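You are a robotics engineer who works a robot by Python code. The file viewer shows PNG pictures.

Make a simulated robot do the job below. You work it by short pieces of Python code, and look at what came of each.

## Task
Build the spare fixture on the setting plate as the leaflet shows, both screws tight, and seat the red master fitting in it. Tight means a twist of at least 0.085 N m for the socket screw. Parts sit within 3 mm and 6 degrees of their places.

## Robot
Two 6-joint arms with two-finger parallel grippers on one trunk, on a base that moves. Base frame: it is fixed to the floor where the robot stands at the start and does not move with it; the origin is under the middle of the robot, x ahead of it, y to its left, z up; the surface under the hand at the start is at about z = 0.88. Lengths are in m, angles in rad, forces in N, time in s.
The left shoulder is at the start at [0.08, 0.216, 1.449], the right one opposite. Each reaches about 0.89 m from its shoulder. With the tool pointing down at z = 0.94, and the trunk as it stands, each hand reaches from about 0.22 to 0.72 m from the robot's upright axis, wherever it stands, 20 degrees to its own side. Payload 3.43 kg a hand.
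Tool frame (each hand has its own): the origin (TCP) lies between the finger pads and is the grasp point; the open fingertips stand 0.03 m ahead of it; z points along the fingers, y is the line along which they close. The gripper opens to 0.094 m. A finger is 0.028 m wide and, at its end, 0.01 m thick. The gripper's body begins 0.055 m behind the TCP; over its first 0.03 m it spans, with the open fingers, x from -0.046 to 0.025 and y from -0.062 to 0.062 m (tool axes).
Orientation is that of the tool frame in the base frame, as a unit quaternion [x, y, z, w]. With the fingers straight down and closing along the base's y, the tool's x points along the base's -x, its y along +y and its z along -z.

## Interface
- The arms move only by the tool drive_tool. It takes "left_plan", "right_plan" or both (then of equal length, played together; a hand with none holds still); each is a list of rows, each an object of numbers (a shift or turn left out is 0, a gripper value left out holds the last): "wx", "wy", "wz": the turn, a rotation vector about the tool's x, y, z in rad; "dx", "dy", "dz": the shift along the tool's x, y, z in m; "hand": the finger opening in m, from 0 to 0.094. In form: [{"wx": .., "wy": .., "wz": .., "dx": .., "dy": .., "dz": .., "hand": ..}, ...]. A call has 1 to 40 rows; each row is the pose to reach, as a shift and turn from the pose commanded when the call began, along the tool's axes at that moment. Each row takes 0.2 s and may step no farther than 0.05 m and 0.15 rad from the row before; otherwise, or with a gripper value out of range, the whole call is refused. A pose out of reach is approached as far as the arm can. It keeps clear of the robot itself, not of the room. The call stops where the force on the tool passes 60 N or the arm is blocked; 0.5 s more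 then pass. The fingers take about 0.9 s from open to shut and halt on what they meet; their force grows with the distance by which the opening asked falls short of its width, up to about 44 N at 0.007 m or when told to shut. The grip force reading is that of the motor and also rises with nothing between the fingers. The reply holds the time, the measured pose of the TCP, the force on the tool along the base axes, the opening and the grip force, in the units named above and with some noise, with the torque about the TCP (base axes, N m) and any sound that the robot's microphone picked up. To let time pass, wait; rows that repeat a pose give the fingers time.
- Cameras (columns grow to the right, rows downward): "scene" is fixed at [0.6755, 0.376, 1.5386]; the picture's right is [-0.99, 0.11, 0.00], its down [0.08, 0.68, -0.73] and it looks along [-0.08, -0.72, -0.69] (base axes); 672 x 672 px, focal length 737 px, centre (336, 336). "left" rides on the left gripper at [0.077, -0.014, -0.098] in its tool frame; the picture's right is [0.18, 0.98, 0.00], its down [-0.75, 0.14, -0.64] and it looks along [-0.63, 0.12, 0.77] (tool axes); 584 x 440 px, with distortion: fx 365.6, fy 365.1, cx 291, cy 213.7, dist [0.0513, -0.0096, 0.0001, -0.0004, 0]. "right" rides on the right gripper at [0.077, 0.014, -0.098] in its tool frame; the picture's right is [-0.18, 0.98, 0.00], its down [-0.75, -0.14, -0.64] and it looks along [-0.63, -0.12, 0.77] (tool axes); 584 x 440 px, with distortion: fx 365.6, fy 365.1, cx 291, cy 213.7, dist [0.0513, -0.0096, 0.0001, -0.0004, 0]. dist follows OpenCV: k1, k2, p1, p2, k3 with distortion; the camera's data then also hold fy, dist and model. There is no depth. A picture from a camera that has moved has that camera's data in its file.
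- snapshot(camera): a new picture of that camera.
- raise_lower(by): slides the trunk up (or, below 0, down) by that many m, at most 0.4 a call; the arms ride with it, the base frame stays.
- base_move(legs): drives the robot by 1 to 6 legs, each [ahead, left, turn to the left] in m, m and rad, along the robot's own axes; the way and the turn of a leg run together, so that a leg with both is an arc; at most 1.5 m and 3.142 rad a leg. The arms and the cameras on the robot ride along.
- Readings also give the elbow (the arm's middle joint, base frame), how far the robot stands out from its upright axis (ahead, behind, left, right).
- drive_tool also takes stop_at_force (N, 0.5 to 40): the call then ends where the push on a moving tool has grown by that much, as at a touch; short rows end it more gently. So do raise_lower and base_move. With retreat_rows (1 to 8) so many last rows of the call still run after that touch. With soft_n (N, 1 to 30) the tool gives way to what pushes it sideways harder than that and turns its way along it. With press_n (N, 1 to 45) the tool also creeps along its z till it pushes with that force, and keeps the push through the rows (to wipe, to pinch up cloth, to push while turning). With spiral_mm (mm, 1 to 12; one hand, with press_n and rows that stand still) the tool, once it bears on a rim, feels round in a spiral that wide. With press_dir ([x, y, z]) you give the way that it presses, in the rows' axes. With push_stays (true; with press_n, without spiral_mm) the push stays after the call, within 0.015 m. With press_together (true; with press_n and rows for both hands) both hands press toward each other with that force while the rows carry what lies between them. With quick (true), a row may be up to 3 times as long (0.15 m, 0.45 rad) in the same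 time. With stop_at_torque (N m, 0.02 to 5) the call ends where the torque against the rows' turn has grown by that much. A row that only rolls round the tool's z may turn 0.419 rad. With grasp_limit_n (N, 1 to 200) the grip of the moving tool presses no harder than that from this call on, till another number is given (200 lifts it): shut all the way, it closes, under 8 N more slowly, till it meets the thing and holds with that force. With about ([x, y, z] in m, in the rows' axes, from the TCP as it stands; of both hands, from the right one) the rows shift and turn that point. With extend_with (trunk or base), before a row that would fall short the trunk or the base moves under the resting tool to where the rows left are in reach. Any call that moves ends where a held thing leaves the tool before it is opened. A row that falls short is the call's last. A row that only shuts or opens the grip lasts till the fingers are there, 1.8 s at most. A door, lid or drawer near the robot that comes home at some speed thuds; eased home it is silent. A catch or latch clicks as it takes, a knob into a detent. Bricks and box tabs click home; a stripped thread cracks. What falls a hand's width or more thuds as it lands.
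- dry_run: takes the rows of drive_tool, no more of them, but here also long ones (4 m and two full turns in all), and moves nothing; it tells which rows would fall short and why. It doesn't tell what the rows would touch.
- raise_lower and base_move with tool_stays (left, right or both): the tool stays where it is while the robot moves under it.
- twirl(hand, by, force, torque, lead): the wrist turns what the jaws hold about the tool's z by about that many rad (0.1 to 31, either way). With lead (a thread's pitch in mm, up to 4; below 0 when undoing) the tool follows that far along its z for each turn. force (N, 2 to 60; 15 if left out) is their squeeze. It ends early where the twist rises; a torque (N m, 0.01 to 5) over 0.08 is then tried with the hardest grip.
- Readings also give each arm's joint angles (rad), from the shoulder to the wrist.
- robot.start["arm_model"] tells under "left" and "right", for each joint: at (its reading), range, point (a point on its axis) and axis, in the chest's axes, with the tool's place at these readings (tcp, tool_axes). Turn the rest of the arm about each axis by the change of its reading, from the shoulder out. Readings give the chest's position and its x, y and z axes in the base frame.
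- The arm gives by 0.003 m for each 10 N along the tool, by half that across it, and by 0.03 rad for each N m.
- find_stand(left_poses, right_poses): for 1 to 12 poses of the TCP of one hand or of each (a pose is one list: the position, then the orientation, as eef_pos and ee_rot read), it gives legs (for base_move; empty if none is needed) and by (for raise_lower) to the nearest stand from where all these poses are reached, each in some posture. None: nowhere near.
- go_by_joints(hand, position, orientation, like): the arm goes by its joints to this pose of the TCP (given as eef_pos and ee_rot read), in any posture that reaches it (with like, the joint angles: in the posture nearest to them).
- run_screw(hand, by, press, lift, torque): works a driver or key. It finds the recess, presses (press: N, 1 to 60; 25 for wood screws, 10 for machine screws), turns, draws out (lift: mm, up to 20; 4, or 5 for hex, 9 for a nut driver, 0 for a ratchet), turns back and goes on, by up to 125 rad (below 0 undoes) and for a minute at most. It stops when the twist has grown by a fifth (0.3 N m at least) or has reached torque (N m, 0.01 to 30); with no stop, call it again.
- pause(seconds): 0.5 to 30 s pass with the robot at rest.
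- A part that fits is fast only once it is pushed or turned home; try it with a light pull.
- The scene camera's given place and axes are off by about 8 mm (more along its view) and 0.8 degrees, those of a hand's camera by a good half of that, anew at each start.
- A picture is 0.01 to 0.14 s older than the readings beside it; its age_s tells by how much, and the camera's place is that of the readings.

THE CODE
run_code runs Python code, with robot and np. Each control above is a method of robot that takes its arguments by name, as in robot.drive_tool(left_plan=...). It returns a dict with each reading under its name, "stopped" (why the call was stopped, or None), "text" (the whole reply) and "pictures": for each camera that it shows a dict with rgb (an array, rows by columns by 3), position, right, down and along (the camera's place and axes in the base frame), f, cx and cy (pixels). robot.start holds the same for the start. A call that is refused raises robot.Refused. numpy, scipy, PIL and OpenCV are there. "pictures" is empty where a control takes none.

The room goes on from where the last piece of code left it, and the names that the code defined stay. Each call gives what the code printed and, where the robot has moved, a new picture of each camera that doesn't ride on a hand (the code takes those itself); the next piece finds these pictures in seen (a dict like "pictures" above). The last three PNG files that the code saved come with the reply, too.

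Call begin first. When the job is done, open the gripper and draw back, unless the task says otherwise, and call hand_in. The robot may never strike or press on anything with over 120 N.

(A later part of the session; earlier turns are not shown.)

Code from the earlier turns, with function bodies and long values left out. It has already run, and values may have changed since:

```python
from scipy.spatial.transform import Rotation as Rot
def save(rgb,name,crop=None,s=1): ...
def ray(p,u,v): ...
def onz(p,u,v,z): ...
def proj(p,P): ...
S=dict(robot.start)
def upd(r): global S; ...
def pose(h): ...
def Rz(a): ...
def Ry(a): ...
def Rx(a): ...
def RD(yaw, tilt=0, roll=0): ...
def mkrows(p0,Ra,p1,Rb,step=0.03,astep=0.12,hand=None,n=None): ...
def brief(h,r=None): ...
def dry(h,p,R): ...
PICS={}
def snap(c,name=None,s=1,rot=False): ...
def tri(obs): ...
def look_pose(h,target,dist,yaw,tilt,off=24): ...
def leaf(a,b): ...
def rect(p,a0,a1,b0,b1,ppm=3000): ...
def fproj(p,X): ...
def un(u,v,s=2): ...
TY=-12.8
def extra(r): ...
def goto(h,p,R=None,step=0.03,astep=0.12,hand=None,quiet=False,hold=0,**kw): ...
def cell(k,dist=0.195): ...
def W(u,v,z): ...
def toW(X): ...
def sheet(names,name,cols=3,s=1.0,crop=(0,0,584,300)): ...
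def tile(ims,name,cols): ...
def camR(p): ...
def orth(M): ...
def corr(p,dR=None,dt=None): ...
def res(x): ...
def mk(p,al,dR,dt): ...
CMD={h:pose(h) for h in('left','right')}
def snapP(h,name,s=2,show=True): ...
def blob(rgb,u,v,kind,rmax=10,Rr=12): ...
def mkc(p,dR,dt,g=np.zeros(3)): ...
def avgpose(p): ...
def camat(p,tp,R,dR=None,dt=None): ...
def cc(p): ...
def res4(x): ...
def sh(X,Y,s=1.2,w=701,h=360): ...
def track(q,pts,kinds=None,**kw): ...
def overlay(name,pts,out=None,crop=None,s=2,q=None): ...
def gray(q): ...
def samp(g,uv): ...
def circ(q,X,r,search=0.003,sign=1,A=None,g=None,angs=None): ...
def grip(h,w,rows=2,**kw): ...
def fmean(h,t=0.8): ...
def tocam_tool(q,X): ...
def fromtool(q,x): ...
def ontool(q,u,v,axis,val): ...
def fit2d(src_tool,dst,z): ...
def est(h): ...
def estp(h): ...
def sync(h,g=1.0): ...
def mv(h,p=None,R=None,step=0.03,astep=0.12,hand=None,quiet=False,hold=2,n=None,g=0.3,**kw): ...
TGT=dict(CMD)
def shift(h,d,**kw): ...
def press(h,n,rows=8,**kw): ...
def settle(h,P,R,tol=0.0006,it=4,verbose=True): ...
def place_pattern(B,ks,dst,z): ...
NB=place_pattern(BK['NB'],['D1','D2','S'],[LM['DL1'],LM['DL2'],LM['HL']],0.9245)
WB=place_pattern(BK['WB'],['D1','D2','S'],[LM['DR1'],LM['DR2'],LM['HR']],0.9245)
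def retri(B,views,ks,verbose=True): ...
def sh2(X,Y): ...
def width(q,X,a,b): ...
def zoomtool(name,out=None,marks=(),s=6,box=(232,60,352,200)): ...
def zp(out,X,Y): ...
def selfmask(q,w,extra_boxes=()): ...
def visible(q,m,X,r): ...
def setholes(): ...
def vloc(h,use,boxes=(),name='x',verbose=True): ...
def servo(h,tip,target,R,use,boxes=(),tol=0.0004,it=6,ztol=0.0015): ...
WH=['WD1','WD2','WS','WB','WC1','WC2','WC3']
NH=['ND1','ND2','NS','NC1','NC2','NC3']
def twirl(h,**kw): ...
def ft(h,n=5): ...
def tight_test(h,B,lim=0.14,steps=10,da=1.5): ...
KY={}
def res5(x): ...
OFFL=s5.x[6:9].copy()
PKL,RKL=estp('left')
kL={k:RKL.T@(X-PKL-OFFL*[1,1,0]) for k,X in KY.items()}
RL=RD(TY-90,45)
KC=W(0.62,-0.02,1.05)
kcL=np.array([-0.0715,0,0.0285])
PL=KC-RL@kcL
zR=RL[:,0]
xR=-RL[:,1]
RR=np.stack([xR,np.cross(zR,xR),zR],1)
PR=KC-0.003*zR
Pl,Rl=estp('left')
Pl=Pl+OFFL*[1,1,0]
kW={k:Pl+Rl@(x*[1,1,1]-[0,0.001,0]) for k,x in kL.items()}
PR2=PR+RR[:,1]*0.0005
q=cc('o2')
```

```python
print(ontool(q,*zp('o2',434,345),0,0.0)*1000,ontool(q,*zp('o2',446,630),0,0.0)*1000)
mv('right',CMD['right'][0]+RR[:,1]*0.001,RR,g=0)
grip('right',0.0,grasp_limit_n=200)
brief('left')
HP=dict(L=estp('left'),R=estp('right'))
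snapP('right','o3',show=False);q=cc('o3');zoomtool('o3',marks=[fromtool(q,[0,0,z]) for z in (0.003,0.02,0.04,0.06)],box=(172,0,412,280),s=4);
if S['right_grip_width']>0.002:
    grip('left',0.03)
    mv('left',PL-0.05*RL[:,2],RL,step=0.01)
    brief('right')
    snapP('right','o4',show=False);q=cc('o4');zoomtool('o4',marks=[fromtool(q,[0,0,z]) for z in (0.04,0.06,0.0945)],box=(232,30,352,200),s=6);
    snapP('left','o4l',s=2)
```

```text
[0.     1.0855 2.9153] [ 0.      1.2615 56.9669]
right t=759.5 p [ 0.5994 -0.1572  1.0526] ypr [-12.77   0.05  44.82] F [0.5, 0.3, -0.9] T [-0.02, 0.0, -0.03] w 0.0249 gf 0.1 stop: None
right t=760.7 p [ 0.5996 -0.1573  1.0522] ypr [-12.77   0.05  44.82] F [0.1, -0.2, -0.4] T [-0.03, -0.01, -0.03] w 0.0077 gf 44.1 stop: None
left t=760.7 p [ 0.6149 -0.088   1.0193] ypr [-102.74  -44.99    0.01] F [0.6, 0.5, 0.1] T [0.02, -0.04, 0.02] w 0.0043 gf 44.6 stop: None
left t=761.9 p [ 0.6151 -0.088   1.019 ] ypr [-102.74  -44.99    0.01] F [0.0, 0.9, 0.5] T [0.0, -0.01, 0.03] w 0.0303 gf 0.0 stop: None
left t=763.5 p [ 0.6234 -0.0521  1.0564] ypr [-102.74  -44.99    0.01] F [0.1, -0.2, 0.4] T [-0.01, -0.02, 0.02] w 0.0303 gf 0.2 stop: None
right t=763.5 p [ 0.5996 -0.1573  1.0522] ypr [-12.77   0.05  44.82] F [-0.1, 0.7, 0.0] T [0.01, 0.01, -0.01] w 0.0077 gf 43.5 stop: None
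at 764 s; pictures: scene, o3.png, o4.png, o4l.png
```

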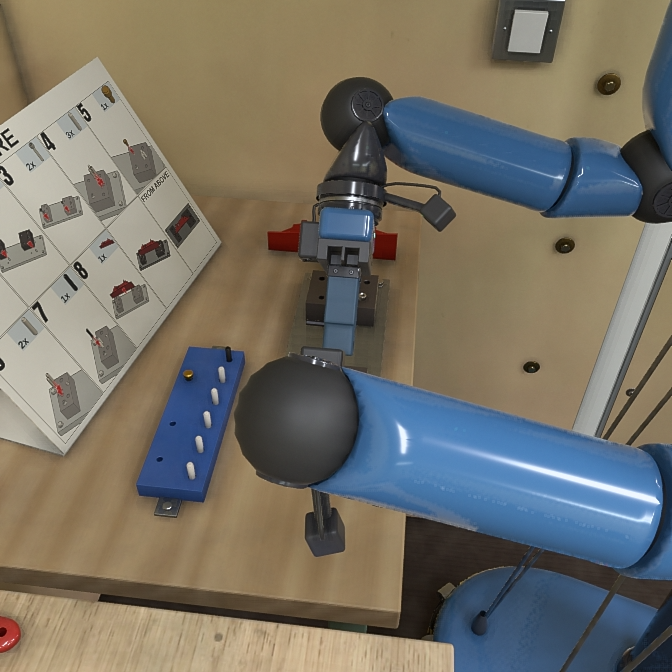

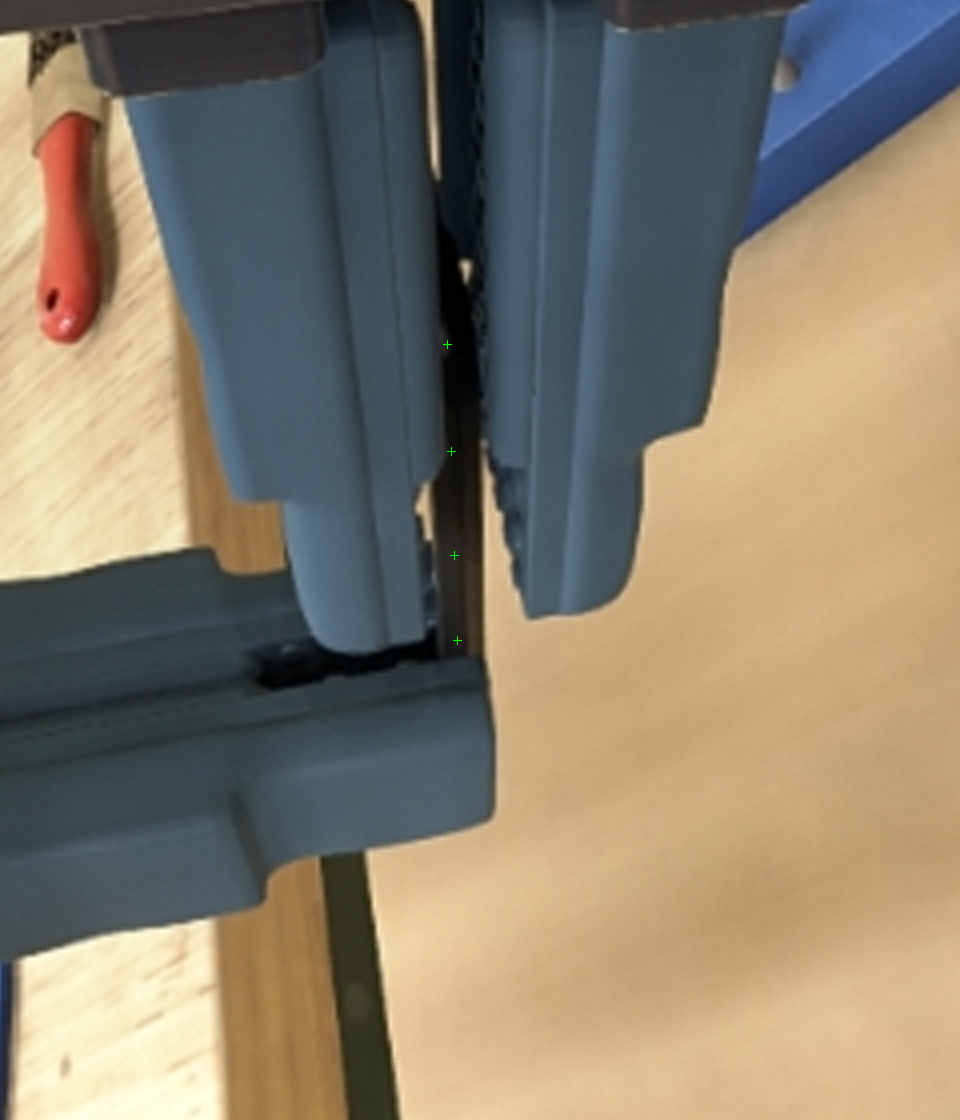

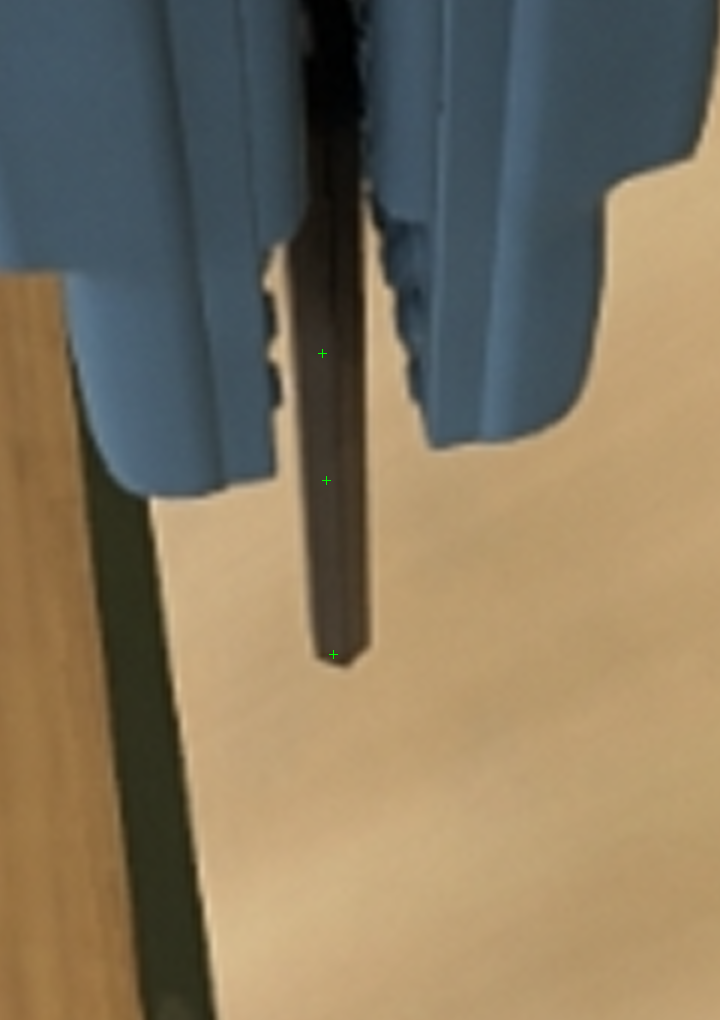

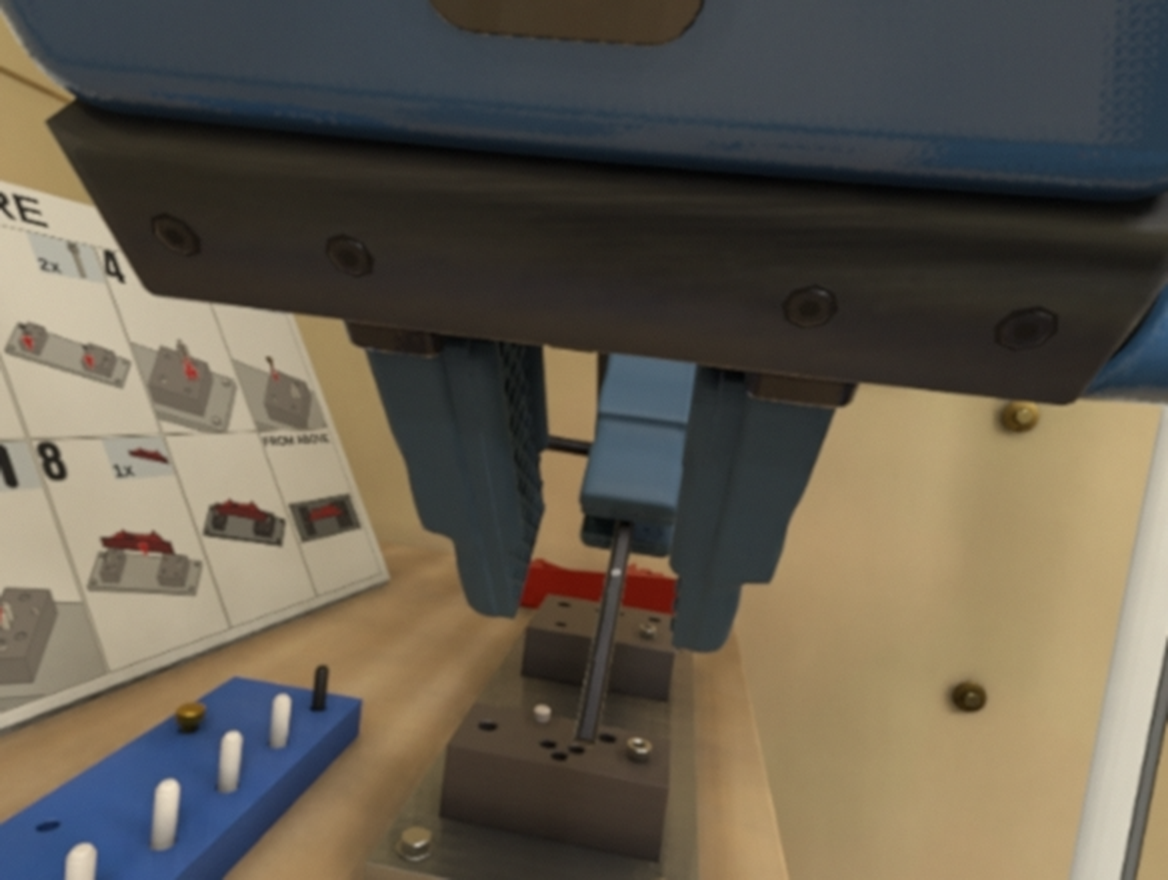

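```python
q=cc('o2');w=0.0249
print('R finger near ridge end',ontool(q,*zp('o2',606,448),1,-w/2+0.001)*1000,ontool(q,*zp('o2',606,448),0,0.0125)*1000)
print('tip corner',ontool(q,*zp('o2',618,602),0,0.014)*1000,ontool(q,*zp('o2',618,602),2,0.03)*1000)
print('L finger',ontool(q,*zp('o2',322,498),0,0.0135)*1000,ontool(q,*zp('o2',334,657),0,0.014)*1000)
print('far ridge',ontool(q,*zp('o2',540,232),0,-0.0125)*1000,'far tip',ontool(q,*zp('o2',553,375),2,0.03)*1000)
save(PICS['s1']['rgb'][130:310,60:220][::-1,::-1].copy(),'z',None,6)
save(PICS['o1']['rgb'][40:140,250:412][::-1,::-1].copy(),'z2',None,6)
q=cc('o1');print('left ridge end in left tool',Rl.T@(fromtool(q,ontool(q,*zp('o1',292,750),2,0.110))-Pl)*1000,Rl.T@(fromtool(q,ontool(q,*zp('o1',478,745),2,0.110))-Pl)*1000)
```

```text
R finger near ridge end [ 10.9982 -11.45     5.8798] [ 12.5    -10.9234   3.4177]
tip corner [ 14.     -13.2553  28.2596] [ 13.1692 -13.5861  30.    ]
L finger [13.5    12.1959  2.2426] [14.     13.4794 29.1488]
far ridge [-12.5    -10.9145   4.9475] far tip [-13.6663 -13.2737  30.    ]
left ridge end in left tool [-14.84    -0.2249   4.4063] [-14.8455  -4.4613  29.8506]
at 764 s; pictures: z.png, z2.png
```

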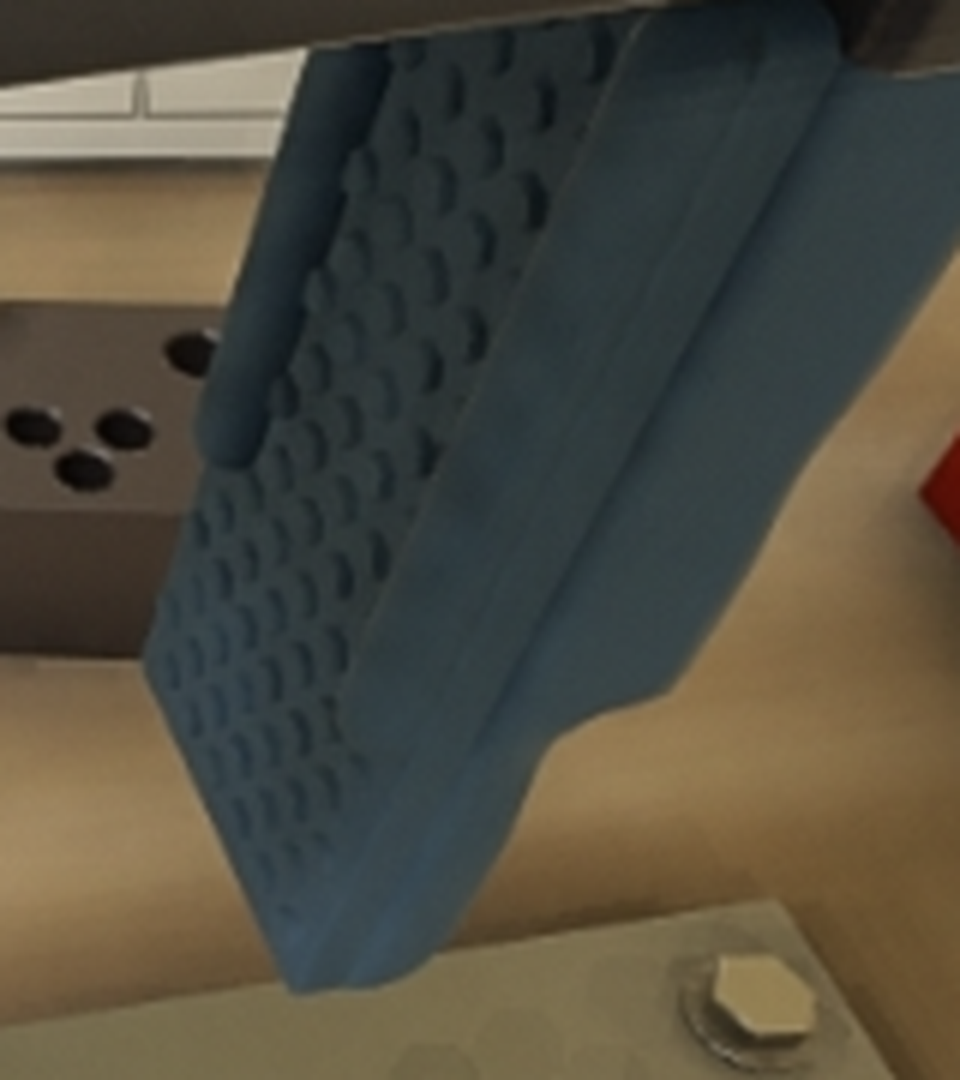

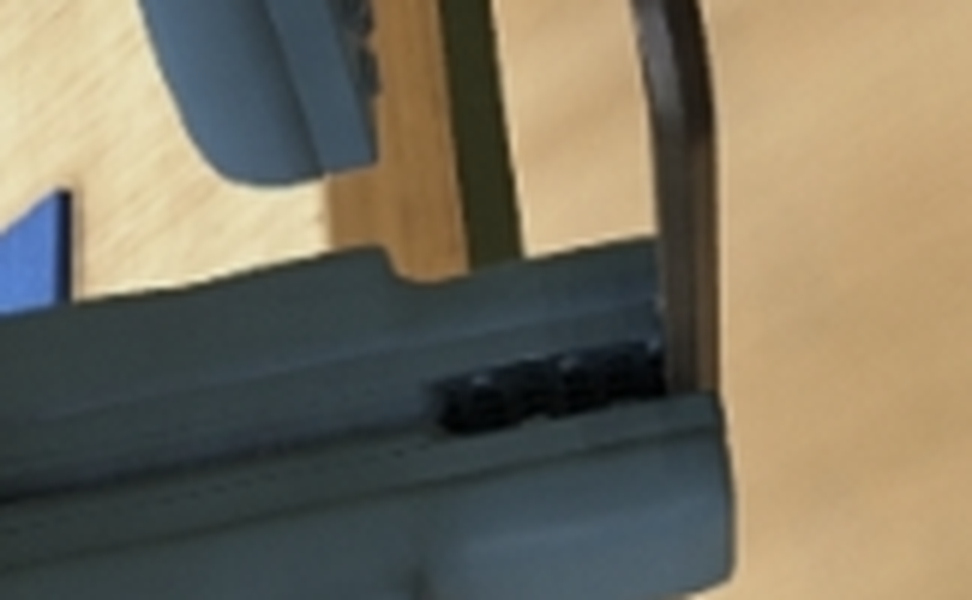

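```python
PL2=PL+0.001*RL[:,2]
mv('left',PL2,RL,step=0.005,stop_at_force=4);settle('left',PL2,RL,it=3,tol=0.0005)
grip('left',0.0);brief('right')
if S['left_grip_width']>0.002:
    grip('right',0.025)
    Pr0=CMD['right'][0]
    mv('right',Pr0-0.0065*zR,RR,g=0,step=0.003)
    snapP('right','o5',show=False);q=cc('o5');zoomtool('o5',marks=[fromtool(q,[0,0,z]) for z in (0.0095,0.02,0.04,0.06)]+[fromtool(q,[-0.0333,0,0.0095])],box=(172,0,412,280),s=4);
```

```text
left t=766.3 p [ 0.6149 -0.0893  1.0198] ypr [-102.74  -44.99    0.01] F [-0.2, -0.4, 0.0] T [-0.02, 0.0, -0.02] w 0.0303 gf 0.0 stop: None
  err mm [ 0.73  0.59 -0.38] deg [ 0.03 -0.02 -0.07]
  err mm [ 0.73  0.59 -0.58] deg [ 0.03 -0.02 -0.07]
  err mm [0.43 0.02 0.52] deg [ 0.03 -0.06 -0.11]
left t=768.7 p [ 0.6155 -0.0893  1.0188] ypr [-103.14  -44.96   -0.1 ] F [0.1, 0.7, 0.1] T [0.05, 0.0, 0.01] w 0.0043 gf 44.0 stop: None
right t=768.7 p [ 0.5995 -0.1574  1.0526] ypr [-12.77   0.05  44.82] F [0.8, -0.1, 0.3] T [0.02, -0.01, 0.03] w 0.0077 gf 44.2 stop: None
right t=769.7 p [ 0.5998 -0.1574  1.0522] ypr [-12.77   0.05  44.82] F [0.1, -0.6, 1.1] T [-0.01, 0.01, 0.02] w 0.025 gf 0.1 stop: None
right t=770.8 p [ 0.5998 -0.1636  1.0588] ypr [-12.77   0.05  44.82] F [1.0, 0.6, -0.1] T [0.0, -0.04, 0.0] w 0.025 gf 0.1 stop: None
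at 771 s; pictures: scene, o5.png
```

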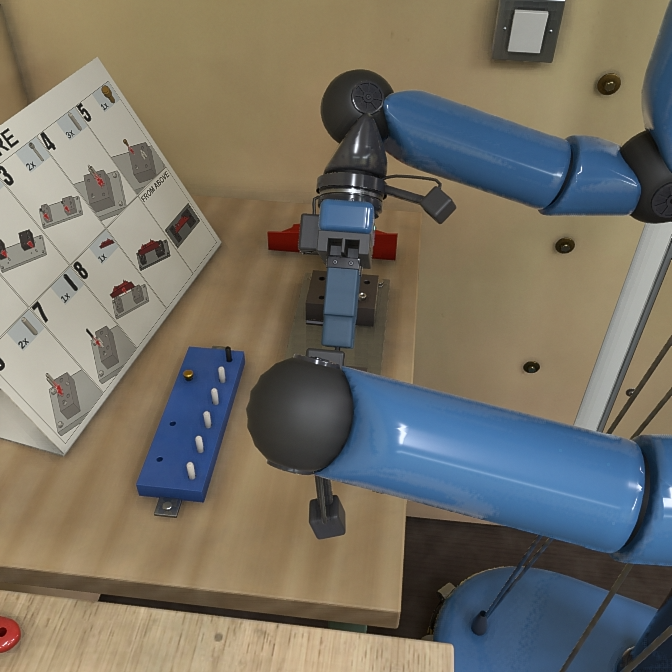

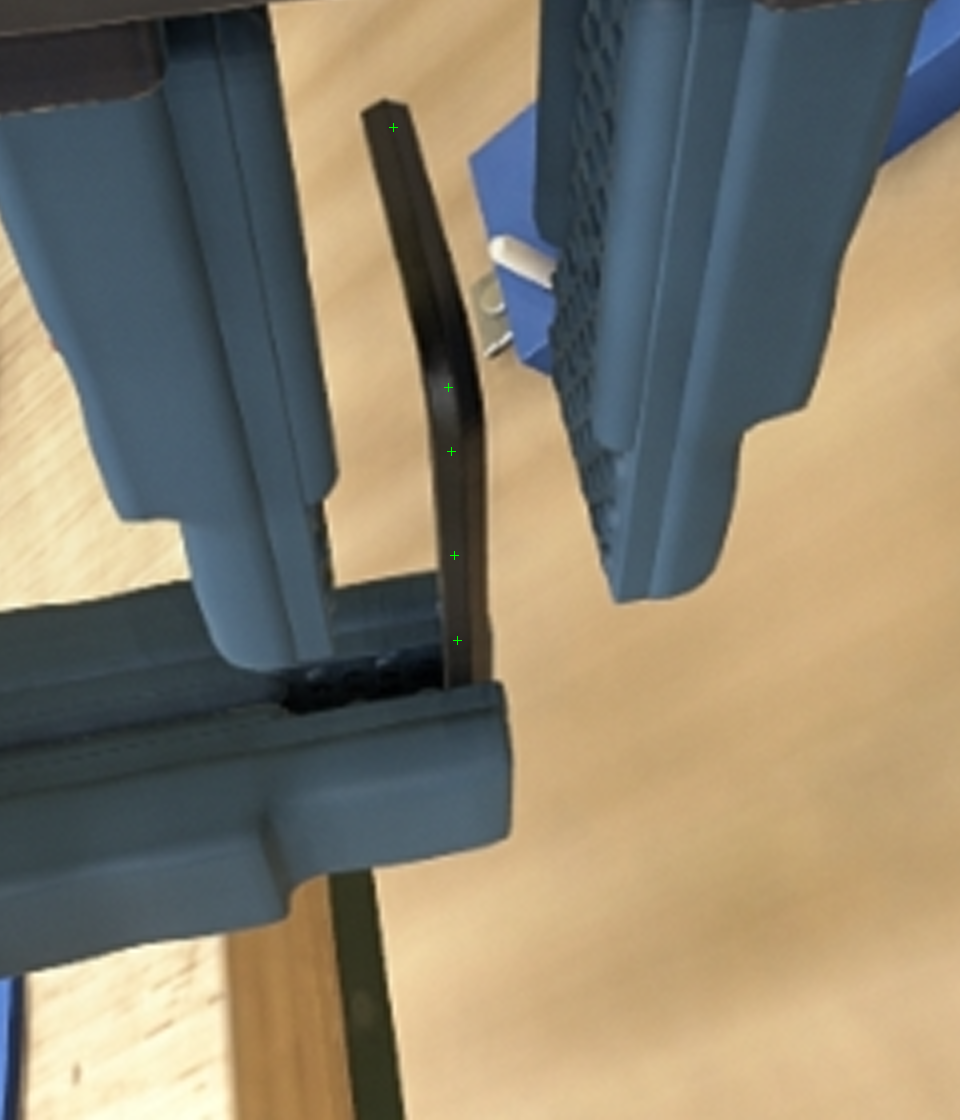

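```python
grip('right',0.0,grasp_limit_n=200);brief('left')
HP=dict(L=estp('left'),R=estp('right'))
if 0.002<S['right_grip_width']<0.006:
    grip('left',0.06)
    mv('left',PL-0.05*RL[:,2]-0.02*RL[:,0],RL,step=0.01)
    upd(robot.pause(seconds=0.5));brief('right')
    snapP('right','o6',show=False);qr=cc('o6');zoomtool('o6',marks=[fromtool(qr,[0,0,z]) for z in (0.04,0.06,0.101)],box=(232,30,352,200),s=6);
    snapP('left','o6l',show=False);zoomtool('o6l',marks=[fromtool(qr,x)-OFFL*[1,1,0] for x in ([0,0,0.04],[0,0,0.07],[0,0,0.101],[0.014,0.0125,0.03],[-0.014,0.0125,0.03],[-0.033,0,0.0095])],box=(212,0,372,260),s=4)
```

```text
right t=772.0 p [ 0.6    -0.1637  1.0583] ypr [-12.87   0.09  44.81] F [-0.3, -0.6, -0.4] T [-0.03, 0.05, -0.02] w 0.0043 gf 43.7 stop: None
left t=772.0 p [ 0.6157 -0.0891  1.0192] ypr [-103.27  -45.14   -0.03] F [0.8, 1.3, 0.3] T [-0.03, 0.0, 0.0] w 0.0043 gf 43.7 stop: None
left t=773.4 p [ 0.6152 -0.089   1.0185] ypr [-102.74  -44.99    0.01] F [-0.6, 0.2, 0.1] T [0.0, -0.01, -0.03] w 0.0601 gf 0.0 stop: None
left t=775.1 p [ 0.6221 -0.0682  1.0677] ypr [-102.65  -45.03   -0.03] F [0.3, 0.8, 0.1] T [-0.01, -0.03, 0.0] w 0.0601 gf 0.0 stop: None
right t=775.6 p [ 0.6    -0.1636  1.0584] ypr [-12.77   0.05  44.82] F [0.8, -0.4, 0.8] T [0.0, 0.0, 0.0] w 0.0043 gf 44.3 stop: None
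at 776 s; pictures: scene, o6.png, o6l.png
```

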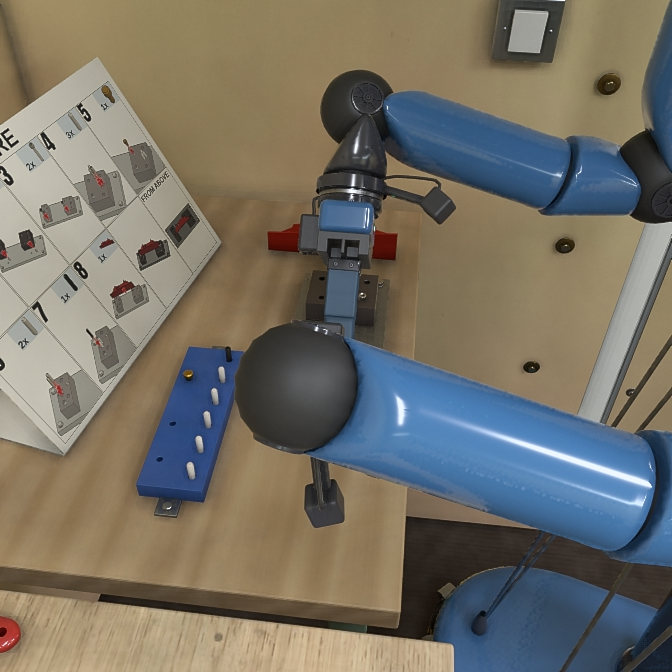

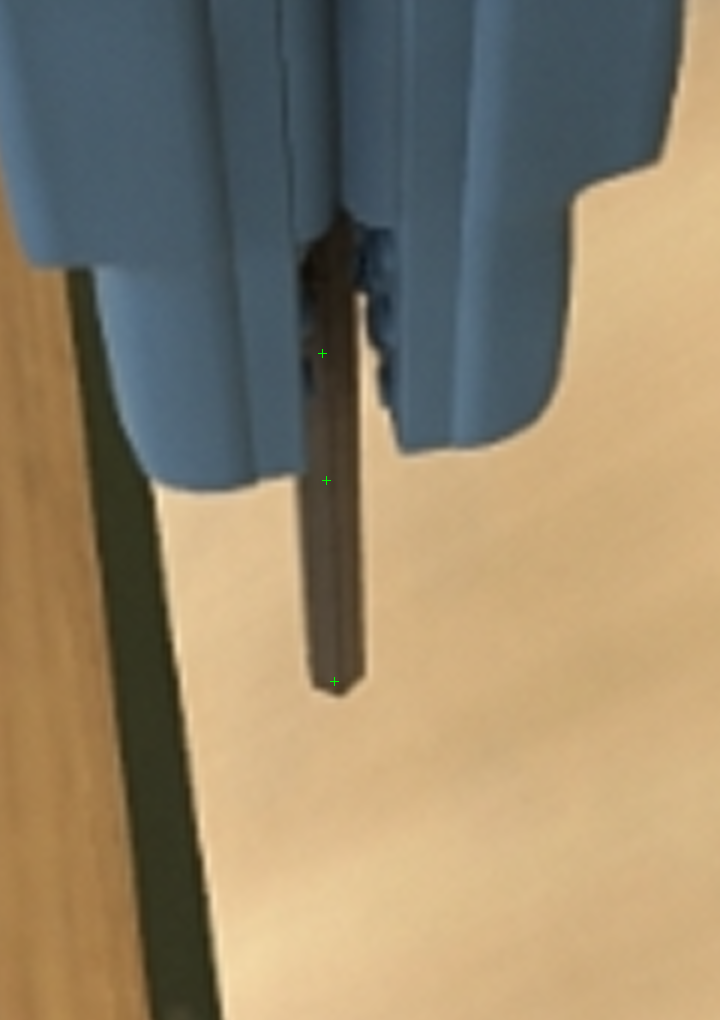

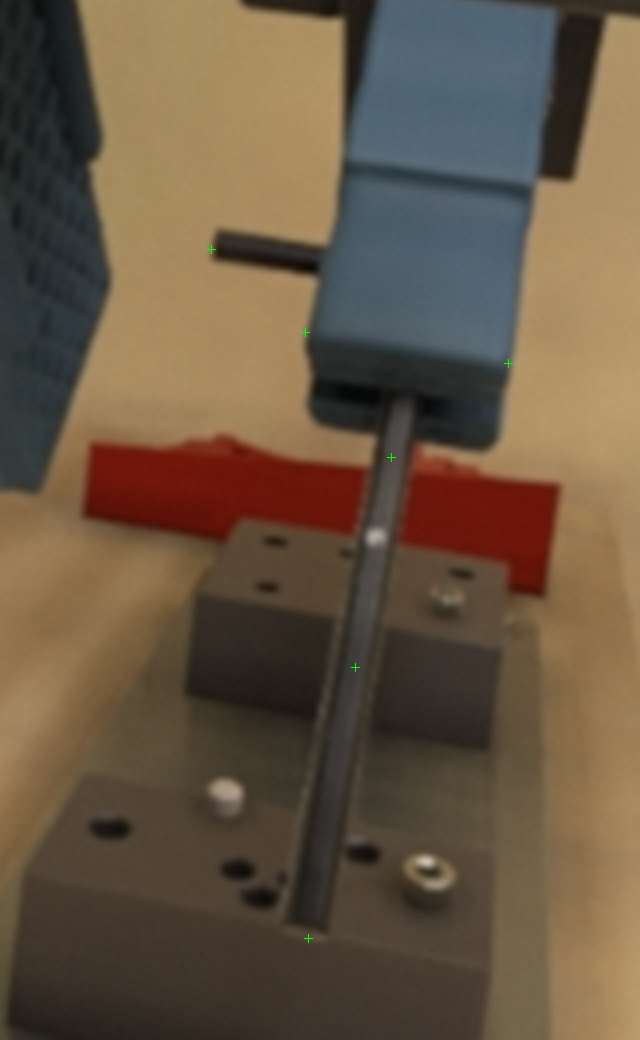

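```python
mv('left',W(0.62,0.15,1.09),RL,quiet=True)
ktip=np.array([0,-0.0003,0.101])
def tipgo(h,X,R,tip,**kw): return mv(h,np.array(X)-R@tip,R,**kw)
tipgo('right',W(0.66,-0.10,0.975),RD(TY,15),ktip,astep=0.1)
tipgo('right',NB['S']+W(0.0,0,0.018),RD(TY,6),ktip)
tipgo('right',NB['S']+W(0.0,0,0.0105),RD(TY),ktip,step=0.004)
kbox=[(-0.003,0.003,-0.003,0.003,0.02,0.101)]
q=vloc('right',NH[:2]+NH[3:],kbox);print(toW(fromtool(q,ktip)-NB['S'])*1000)
zoomtool('x','z',marks=[NB['S']+[0,0,0.006]],box=(232,30,352,150),s=7);
snapP('left','z2',s=2);
```

```text
right t=779.5 p [ 0.5957 -0.237   1.0743] ypr [-12.87 -15.03   0.08] F [1.1, -0.9, -0.3] T [0.01, -0.01, -0.02] w 0.0043 gf 44.2 stop: None
right t=780.5 p [ 0.5651 -0.2004  1.0423] ypr [-12.99  -6.13  -0.11] F [0.4, -0.5, 0.5] T [0.0, 0.02, 0.02] w 0.0043 gf 44.0 stop: None
right t=781.9 p [ 0.5755 -0.2047  1.0366] ypr [-12.63  -0.19   0.37] F [-0.4, -0.7, 0.0] T [-0.01, 0.01, -0.02] w 0.0043 gf 44.0 stop: None
   vloc ['ND2'] [ 0.98 -0.56  0.17] rms 0.6
[ 0.38   -0.1292 11.588 ]
at 782 s; pictures: scene, z.png, z2.png
```

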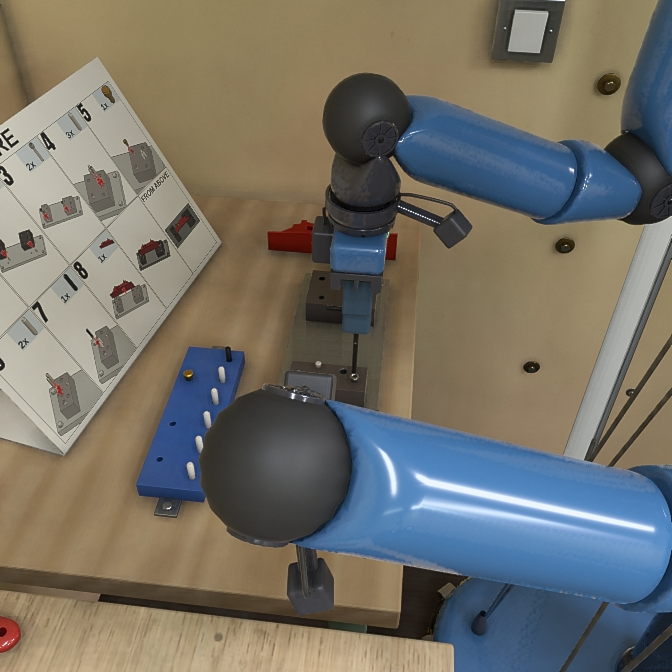

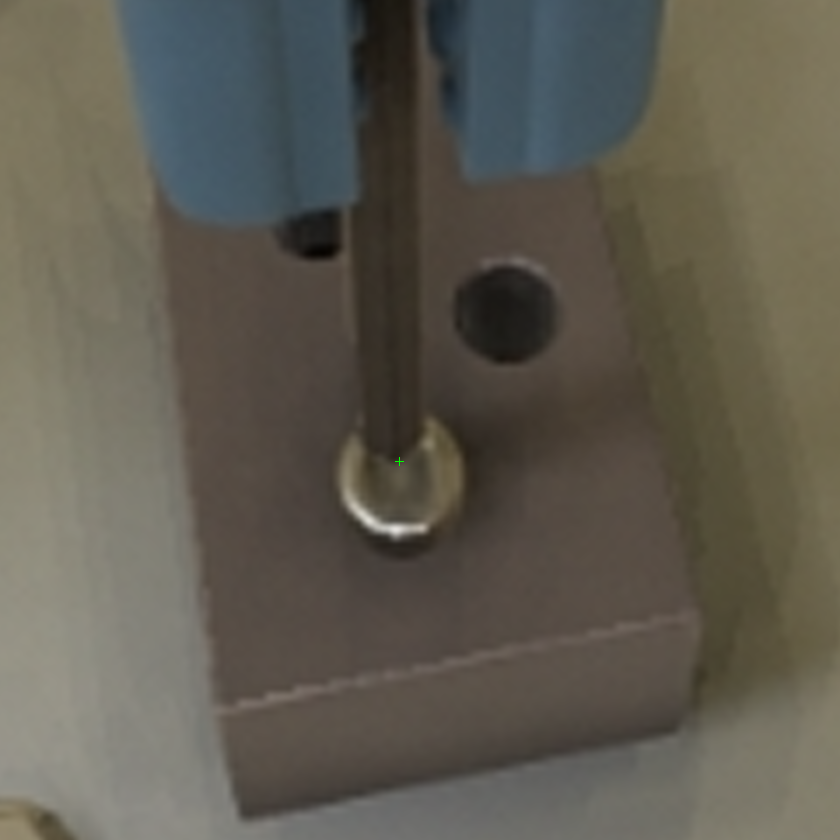

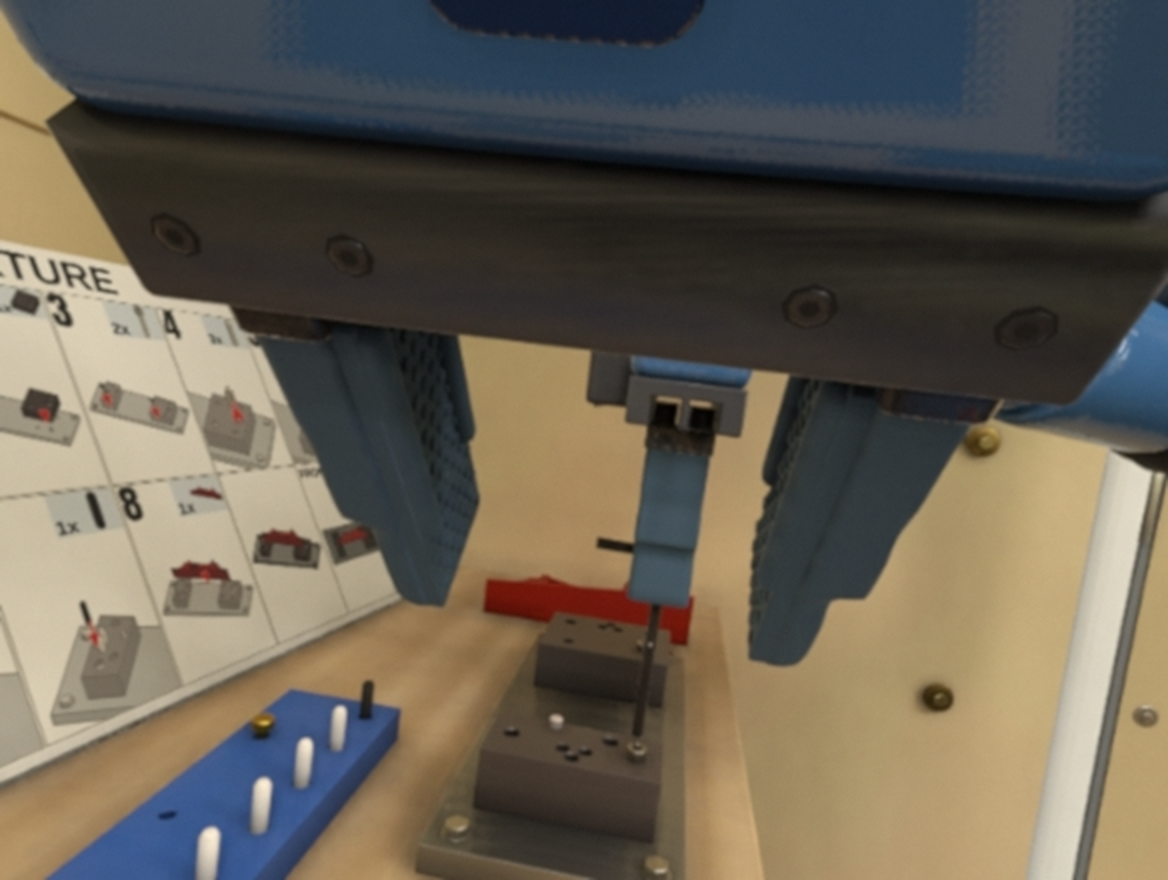

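```python
r=upd(robot.run_screw(hand='right',by=4,press=10,lift=5,torque=0.15));brief('right');extra(r);sync('right');TGT['right']=CMD['right'];print(S['right_joint angles'])
q=est('right');print(toW(fromtool(q,ktip)-NB['S'])*1000)
zoomtool('x','z',marks=[NB['S']+[0,0,0.006],fromtool(q,ktip)],box=(232,30,352,150),s=7);
snapP('left','z2',show=False);zoomtool('z2',box=(220,30,320,200),s=6);
```

```text
right t=837.8 p [ 0.5774 -0.2024  1.0276] ypr [-20.17   1.07  -0.54] F [-1.2, 0.2, 1.1] T [-0.03, 0.11, 0.0] w 0.0043 gf 44.1 stop: the twist has grown
   >> turned: 0.087
   >> stopped: the twist has grown
[-0.168, -0.054, 0.0, 2.028, 0.002, -1.995, 0.524]
[-0.678   0.3449  1.3434]
at 838 s; pictures: scene, z.png, z2.png
```

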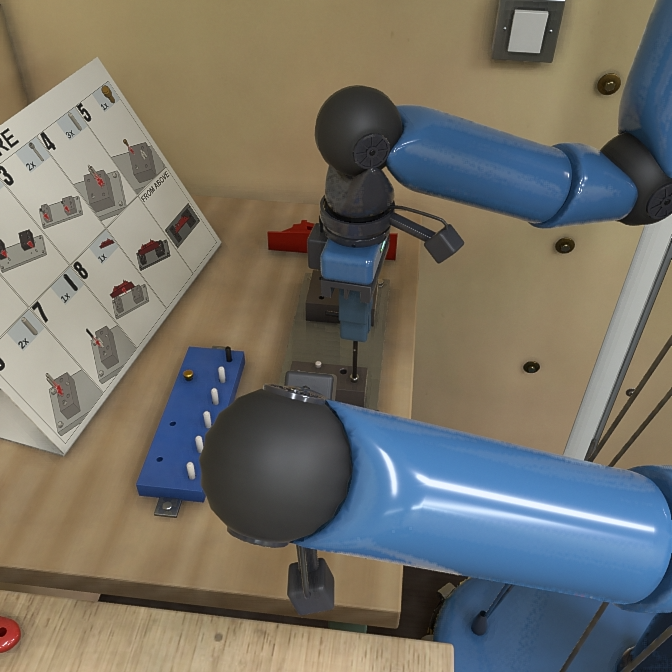

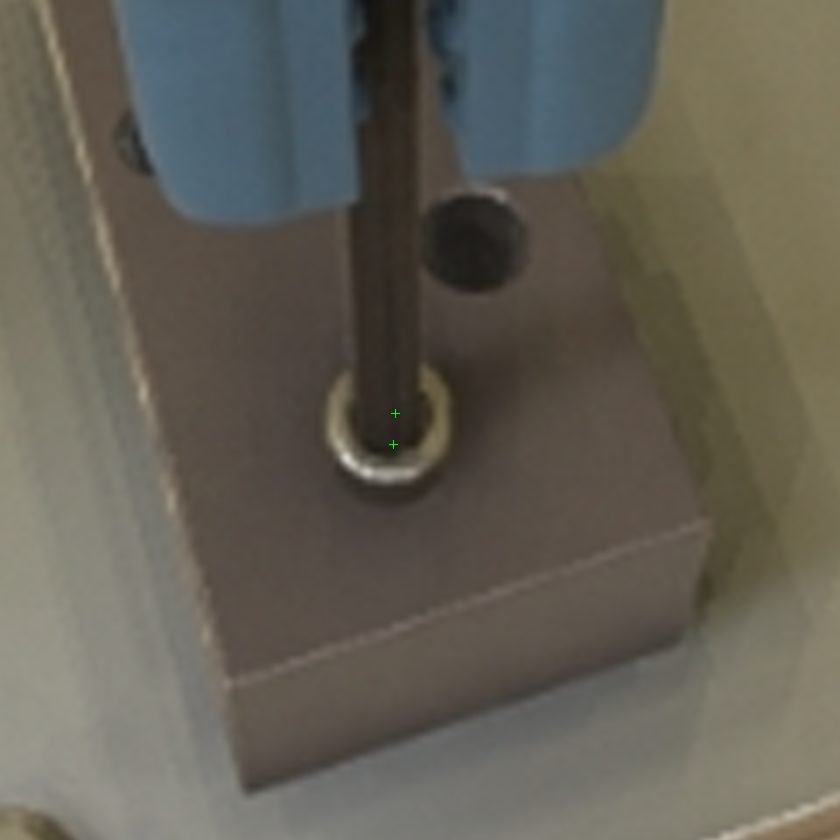

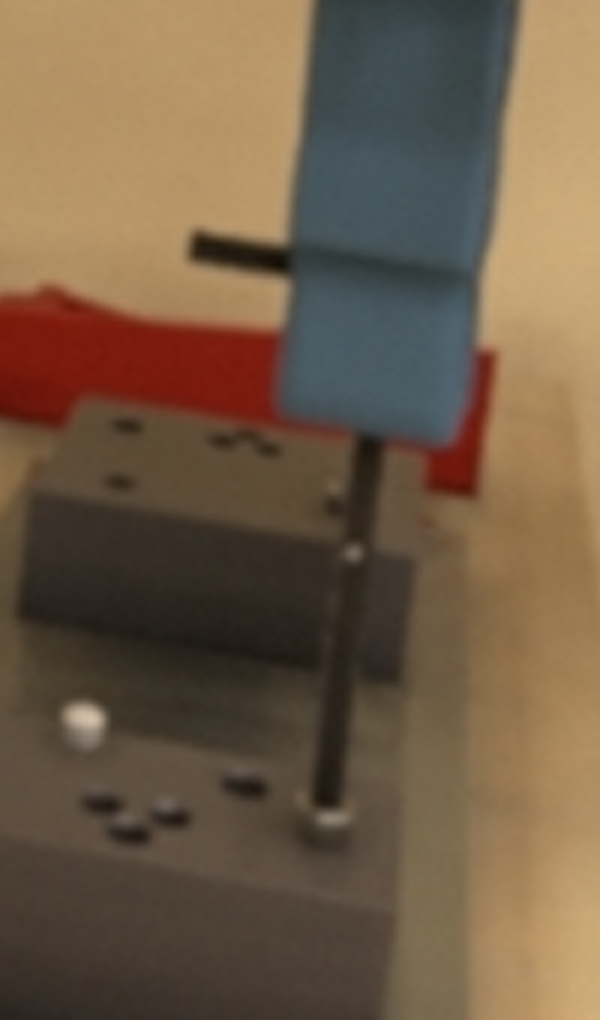

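```python
def keytest(lim=0.15,steps=16,da=1.5):
    h='right';P0,R1=CMD[h];out=[]
    F,T=ft(h,4);print('start',np.round(F,1),np.round(T,3))
    for i in range(1,steps+1):
        Rn=R1@Rot.from_euler('z',da*i,degrees=True).as_matrix()
        r=mv(h,P0,Rn,quiet=True,g=0,hold=1)
        F,T=ft(h,4);tw=-T@Rn[:,2]
        print(i*da,np.round(F,1),np.round(T,3),'twist %.3f'%tw,'w',S['right_grip_width'])
        if tw>lim: break
    F,T=ft(h,8);print('held',np.round(F,1),np.round(T,3),'twist %.3f'%(-T@Rn[:,2]))
keytest()
snapP('right','x',show=False);zoomtool('x','z',box=(232,30,352,150),s=7);
```

```text
start [-0.7 -0.1  0.8] [0.008 0.075 0.018]
1.5 [-0.9  0.   0.6] [ 0.015  0.085 -0.005] twist -0.005 w 0.0043
3.0 [ 0.5 -0.1  1.1] [-0.005 -0.035  0.002] twist 0.002 w 0.0043
4.5 [-0.9 -0.   0.7] [-0.012  0.062  0.092] twist 0.092 w 0.0043
6.0 [-0.4 -0.3  0.7] [-0.012  0.017  0.102] twist 0.102 w 0.0043
7.5 [-1.7 -0.5  3.6] [-0.022  0.118  0.108] twist 0.107 w 0.0043
9.0 [-1.9 -2.   4.1] [-0.08   0.112  0.168] twist 0.166 w 0.0043
held [-1.7 -1.8  3.9] [-0.084  0.111  0.17 ] twist 0.168
at 859 s; pictures: scene, z.png
```

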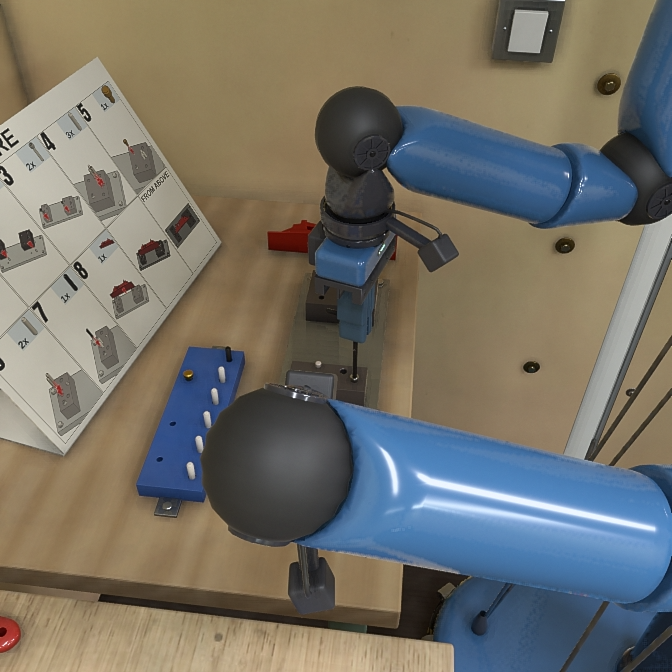

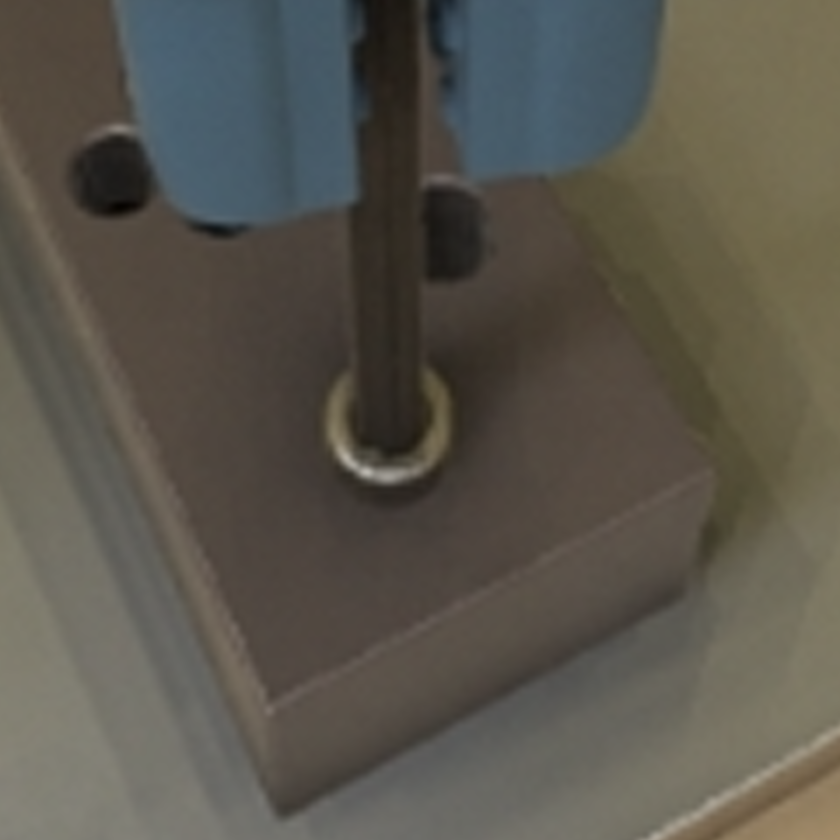

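```python
def keyout():
    h='right';P0,R1=CMD[h]
    for i in range(1,6):
        Rn=R1@Rot.from_euler('z',-1.2*i,degrees=True).as_matrix()
        mv(h,P0,Rn,quiet=True,g=0,hold=1);F,T=ft(h,3);tw=-T@Rn[:,2];print('back',i*1.2,np.round(F,1),'twist %.3f'%tw)
        if tw<0.025: break
    mv(h,P0-Rn[:,2]*0.008,Rn,step=0.001,g=0,stop_at_force=12)
keyout()
sync('right');q=est('right');print(toW(fromtool(q,ktip)-NB['S'])*1000)
zoomtool('x','z0',marks=[fromtool(q,ktip)],box=(232,30,352,150),s=7);
```

```text
back 1.2 [-1.2 -0.2  0.7] twist 0.047
back 2.4 [-0.5 -0.2  1. ] twist 0.020
right t=865.5 p [ 0.5788 -0.2031  1.0332] ypr [-26.97   0.87  -0.8 ] F [-0.6, -0.2, 0.0] T [-0.05, -0.02, -0.03] w 0.0043 gf 43.8 stop: None
[1.036  0.8275 7.2177]
at 866 s; pictures: scene, z0.png
```

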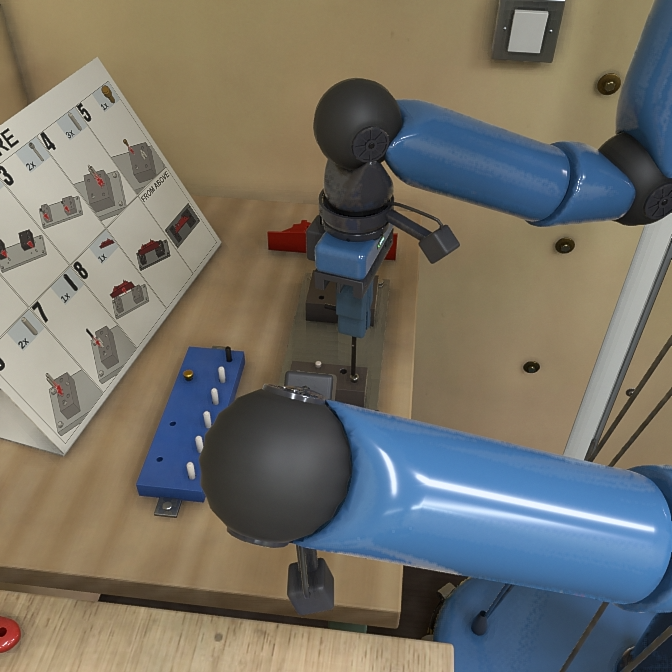

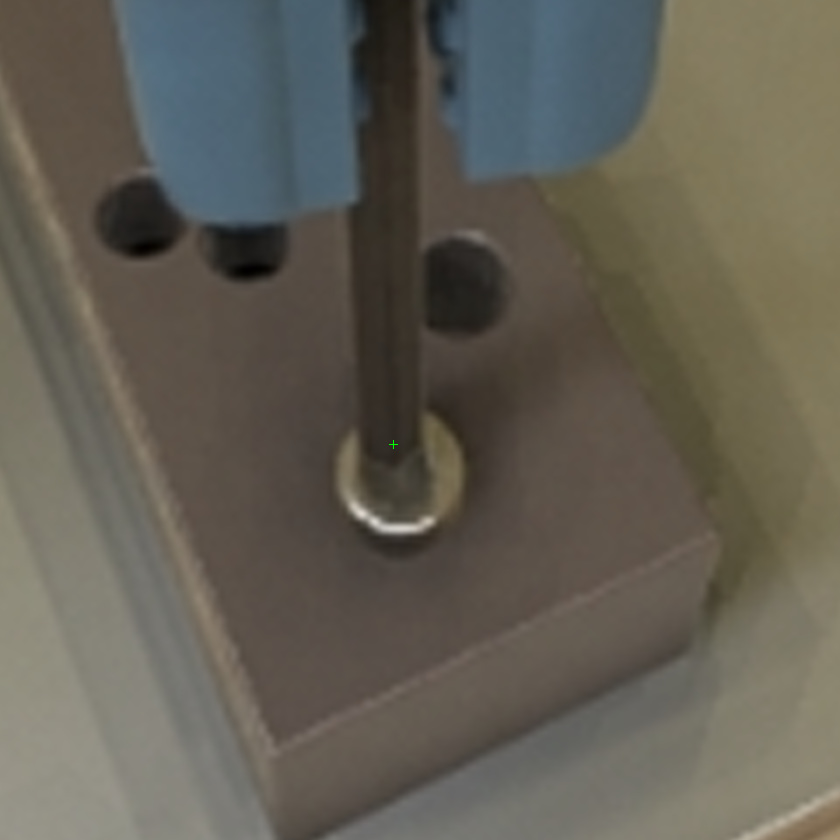

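```python
shift('right',[0,0,0.003],g=0,quiet=True)
tipgo('right',NB['S']+W(0.003,0,0.015),RD(TY-8,4),ktip,quiet=True)
tipgo('right',NB['S']+W(0.004,-0.02,0.025),RD(TY,8),ktip,quiet=True)
tipgo('right',WB['S']+W(0.004,0.02,0.025),RD(TY,8),ktip,quiet=True)
tipgo('right',WB['S']+W(0.0,0,0.014),RD(TY,3),ktip,quiet=True)
tipgo('right',WB['S']+W(0.0,0,0.0105),RD(TY),ktip,step=0.004)
q,d=servo('right',ktip,WB['S']+[0,0,0.0105],RD(TY),[k for k in WH if k!='WS'],kbox,tol=0.0008,it=3)
zoomtool('x','z',marks=[WB['S']+[0,0,0.006]],box=(232,30,352,150),s=7);
```

```text
right t=866.0 p [ 0.578  -0.2021  1.0352] ypr [-26.97   0.76  -0.77] F [-0.7, -0.6, 0.5] T [-0.01, -0.01, -0.01] w 0.0043 gf 43.8 stop: None
   >> right hand out of reach, approached as far as the arm can: row 1 (row 1: joint 5 at its end (1 is at the shoulder); short by 0.005 m and 0.0 rad)
right t=871.4 p [ 0.5477 -0.3474  1.0356] ypr [-12.74  -0.33   0.15] F [-0.3, 0.2, -0.4] T [0.03, -0.05, 0.03] w 0.0043 gf 43.7 stop: None
   vloc ['WD2', 'WC2', 'WC3'] [ 1.02 -0.7   0.06] rms 0.64
  tip err mm [-1.19  0.68  0.08] deg [-0.02  0.28 -0.04]
   vloc ['WD2', 'WC2', 'WC3'] [ 1.14 -0.62  0.08] rms 0.67
  tip err mm [-0.68 -0.28  0.62] deg [-0.03  0.31 -0.06]
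at 872 s; pictures: scene, z.png
```

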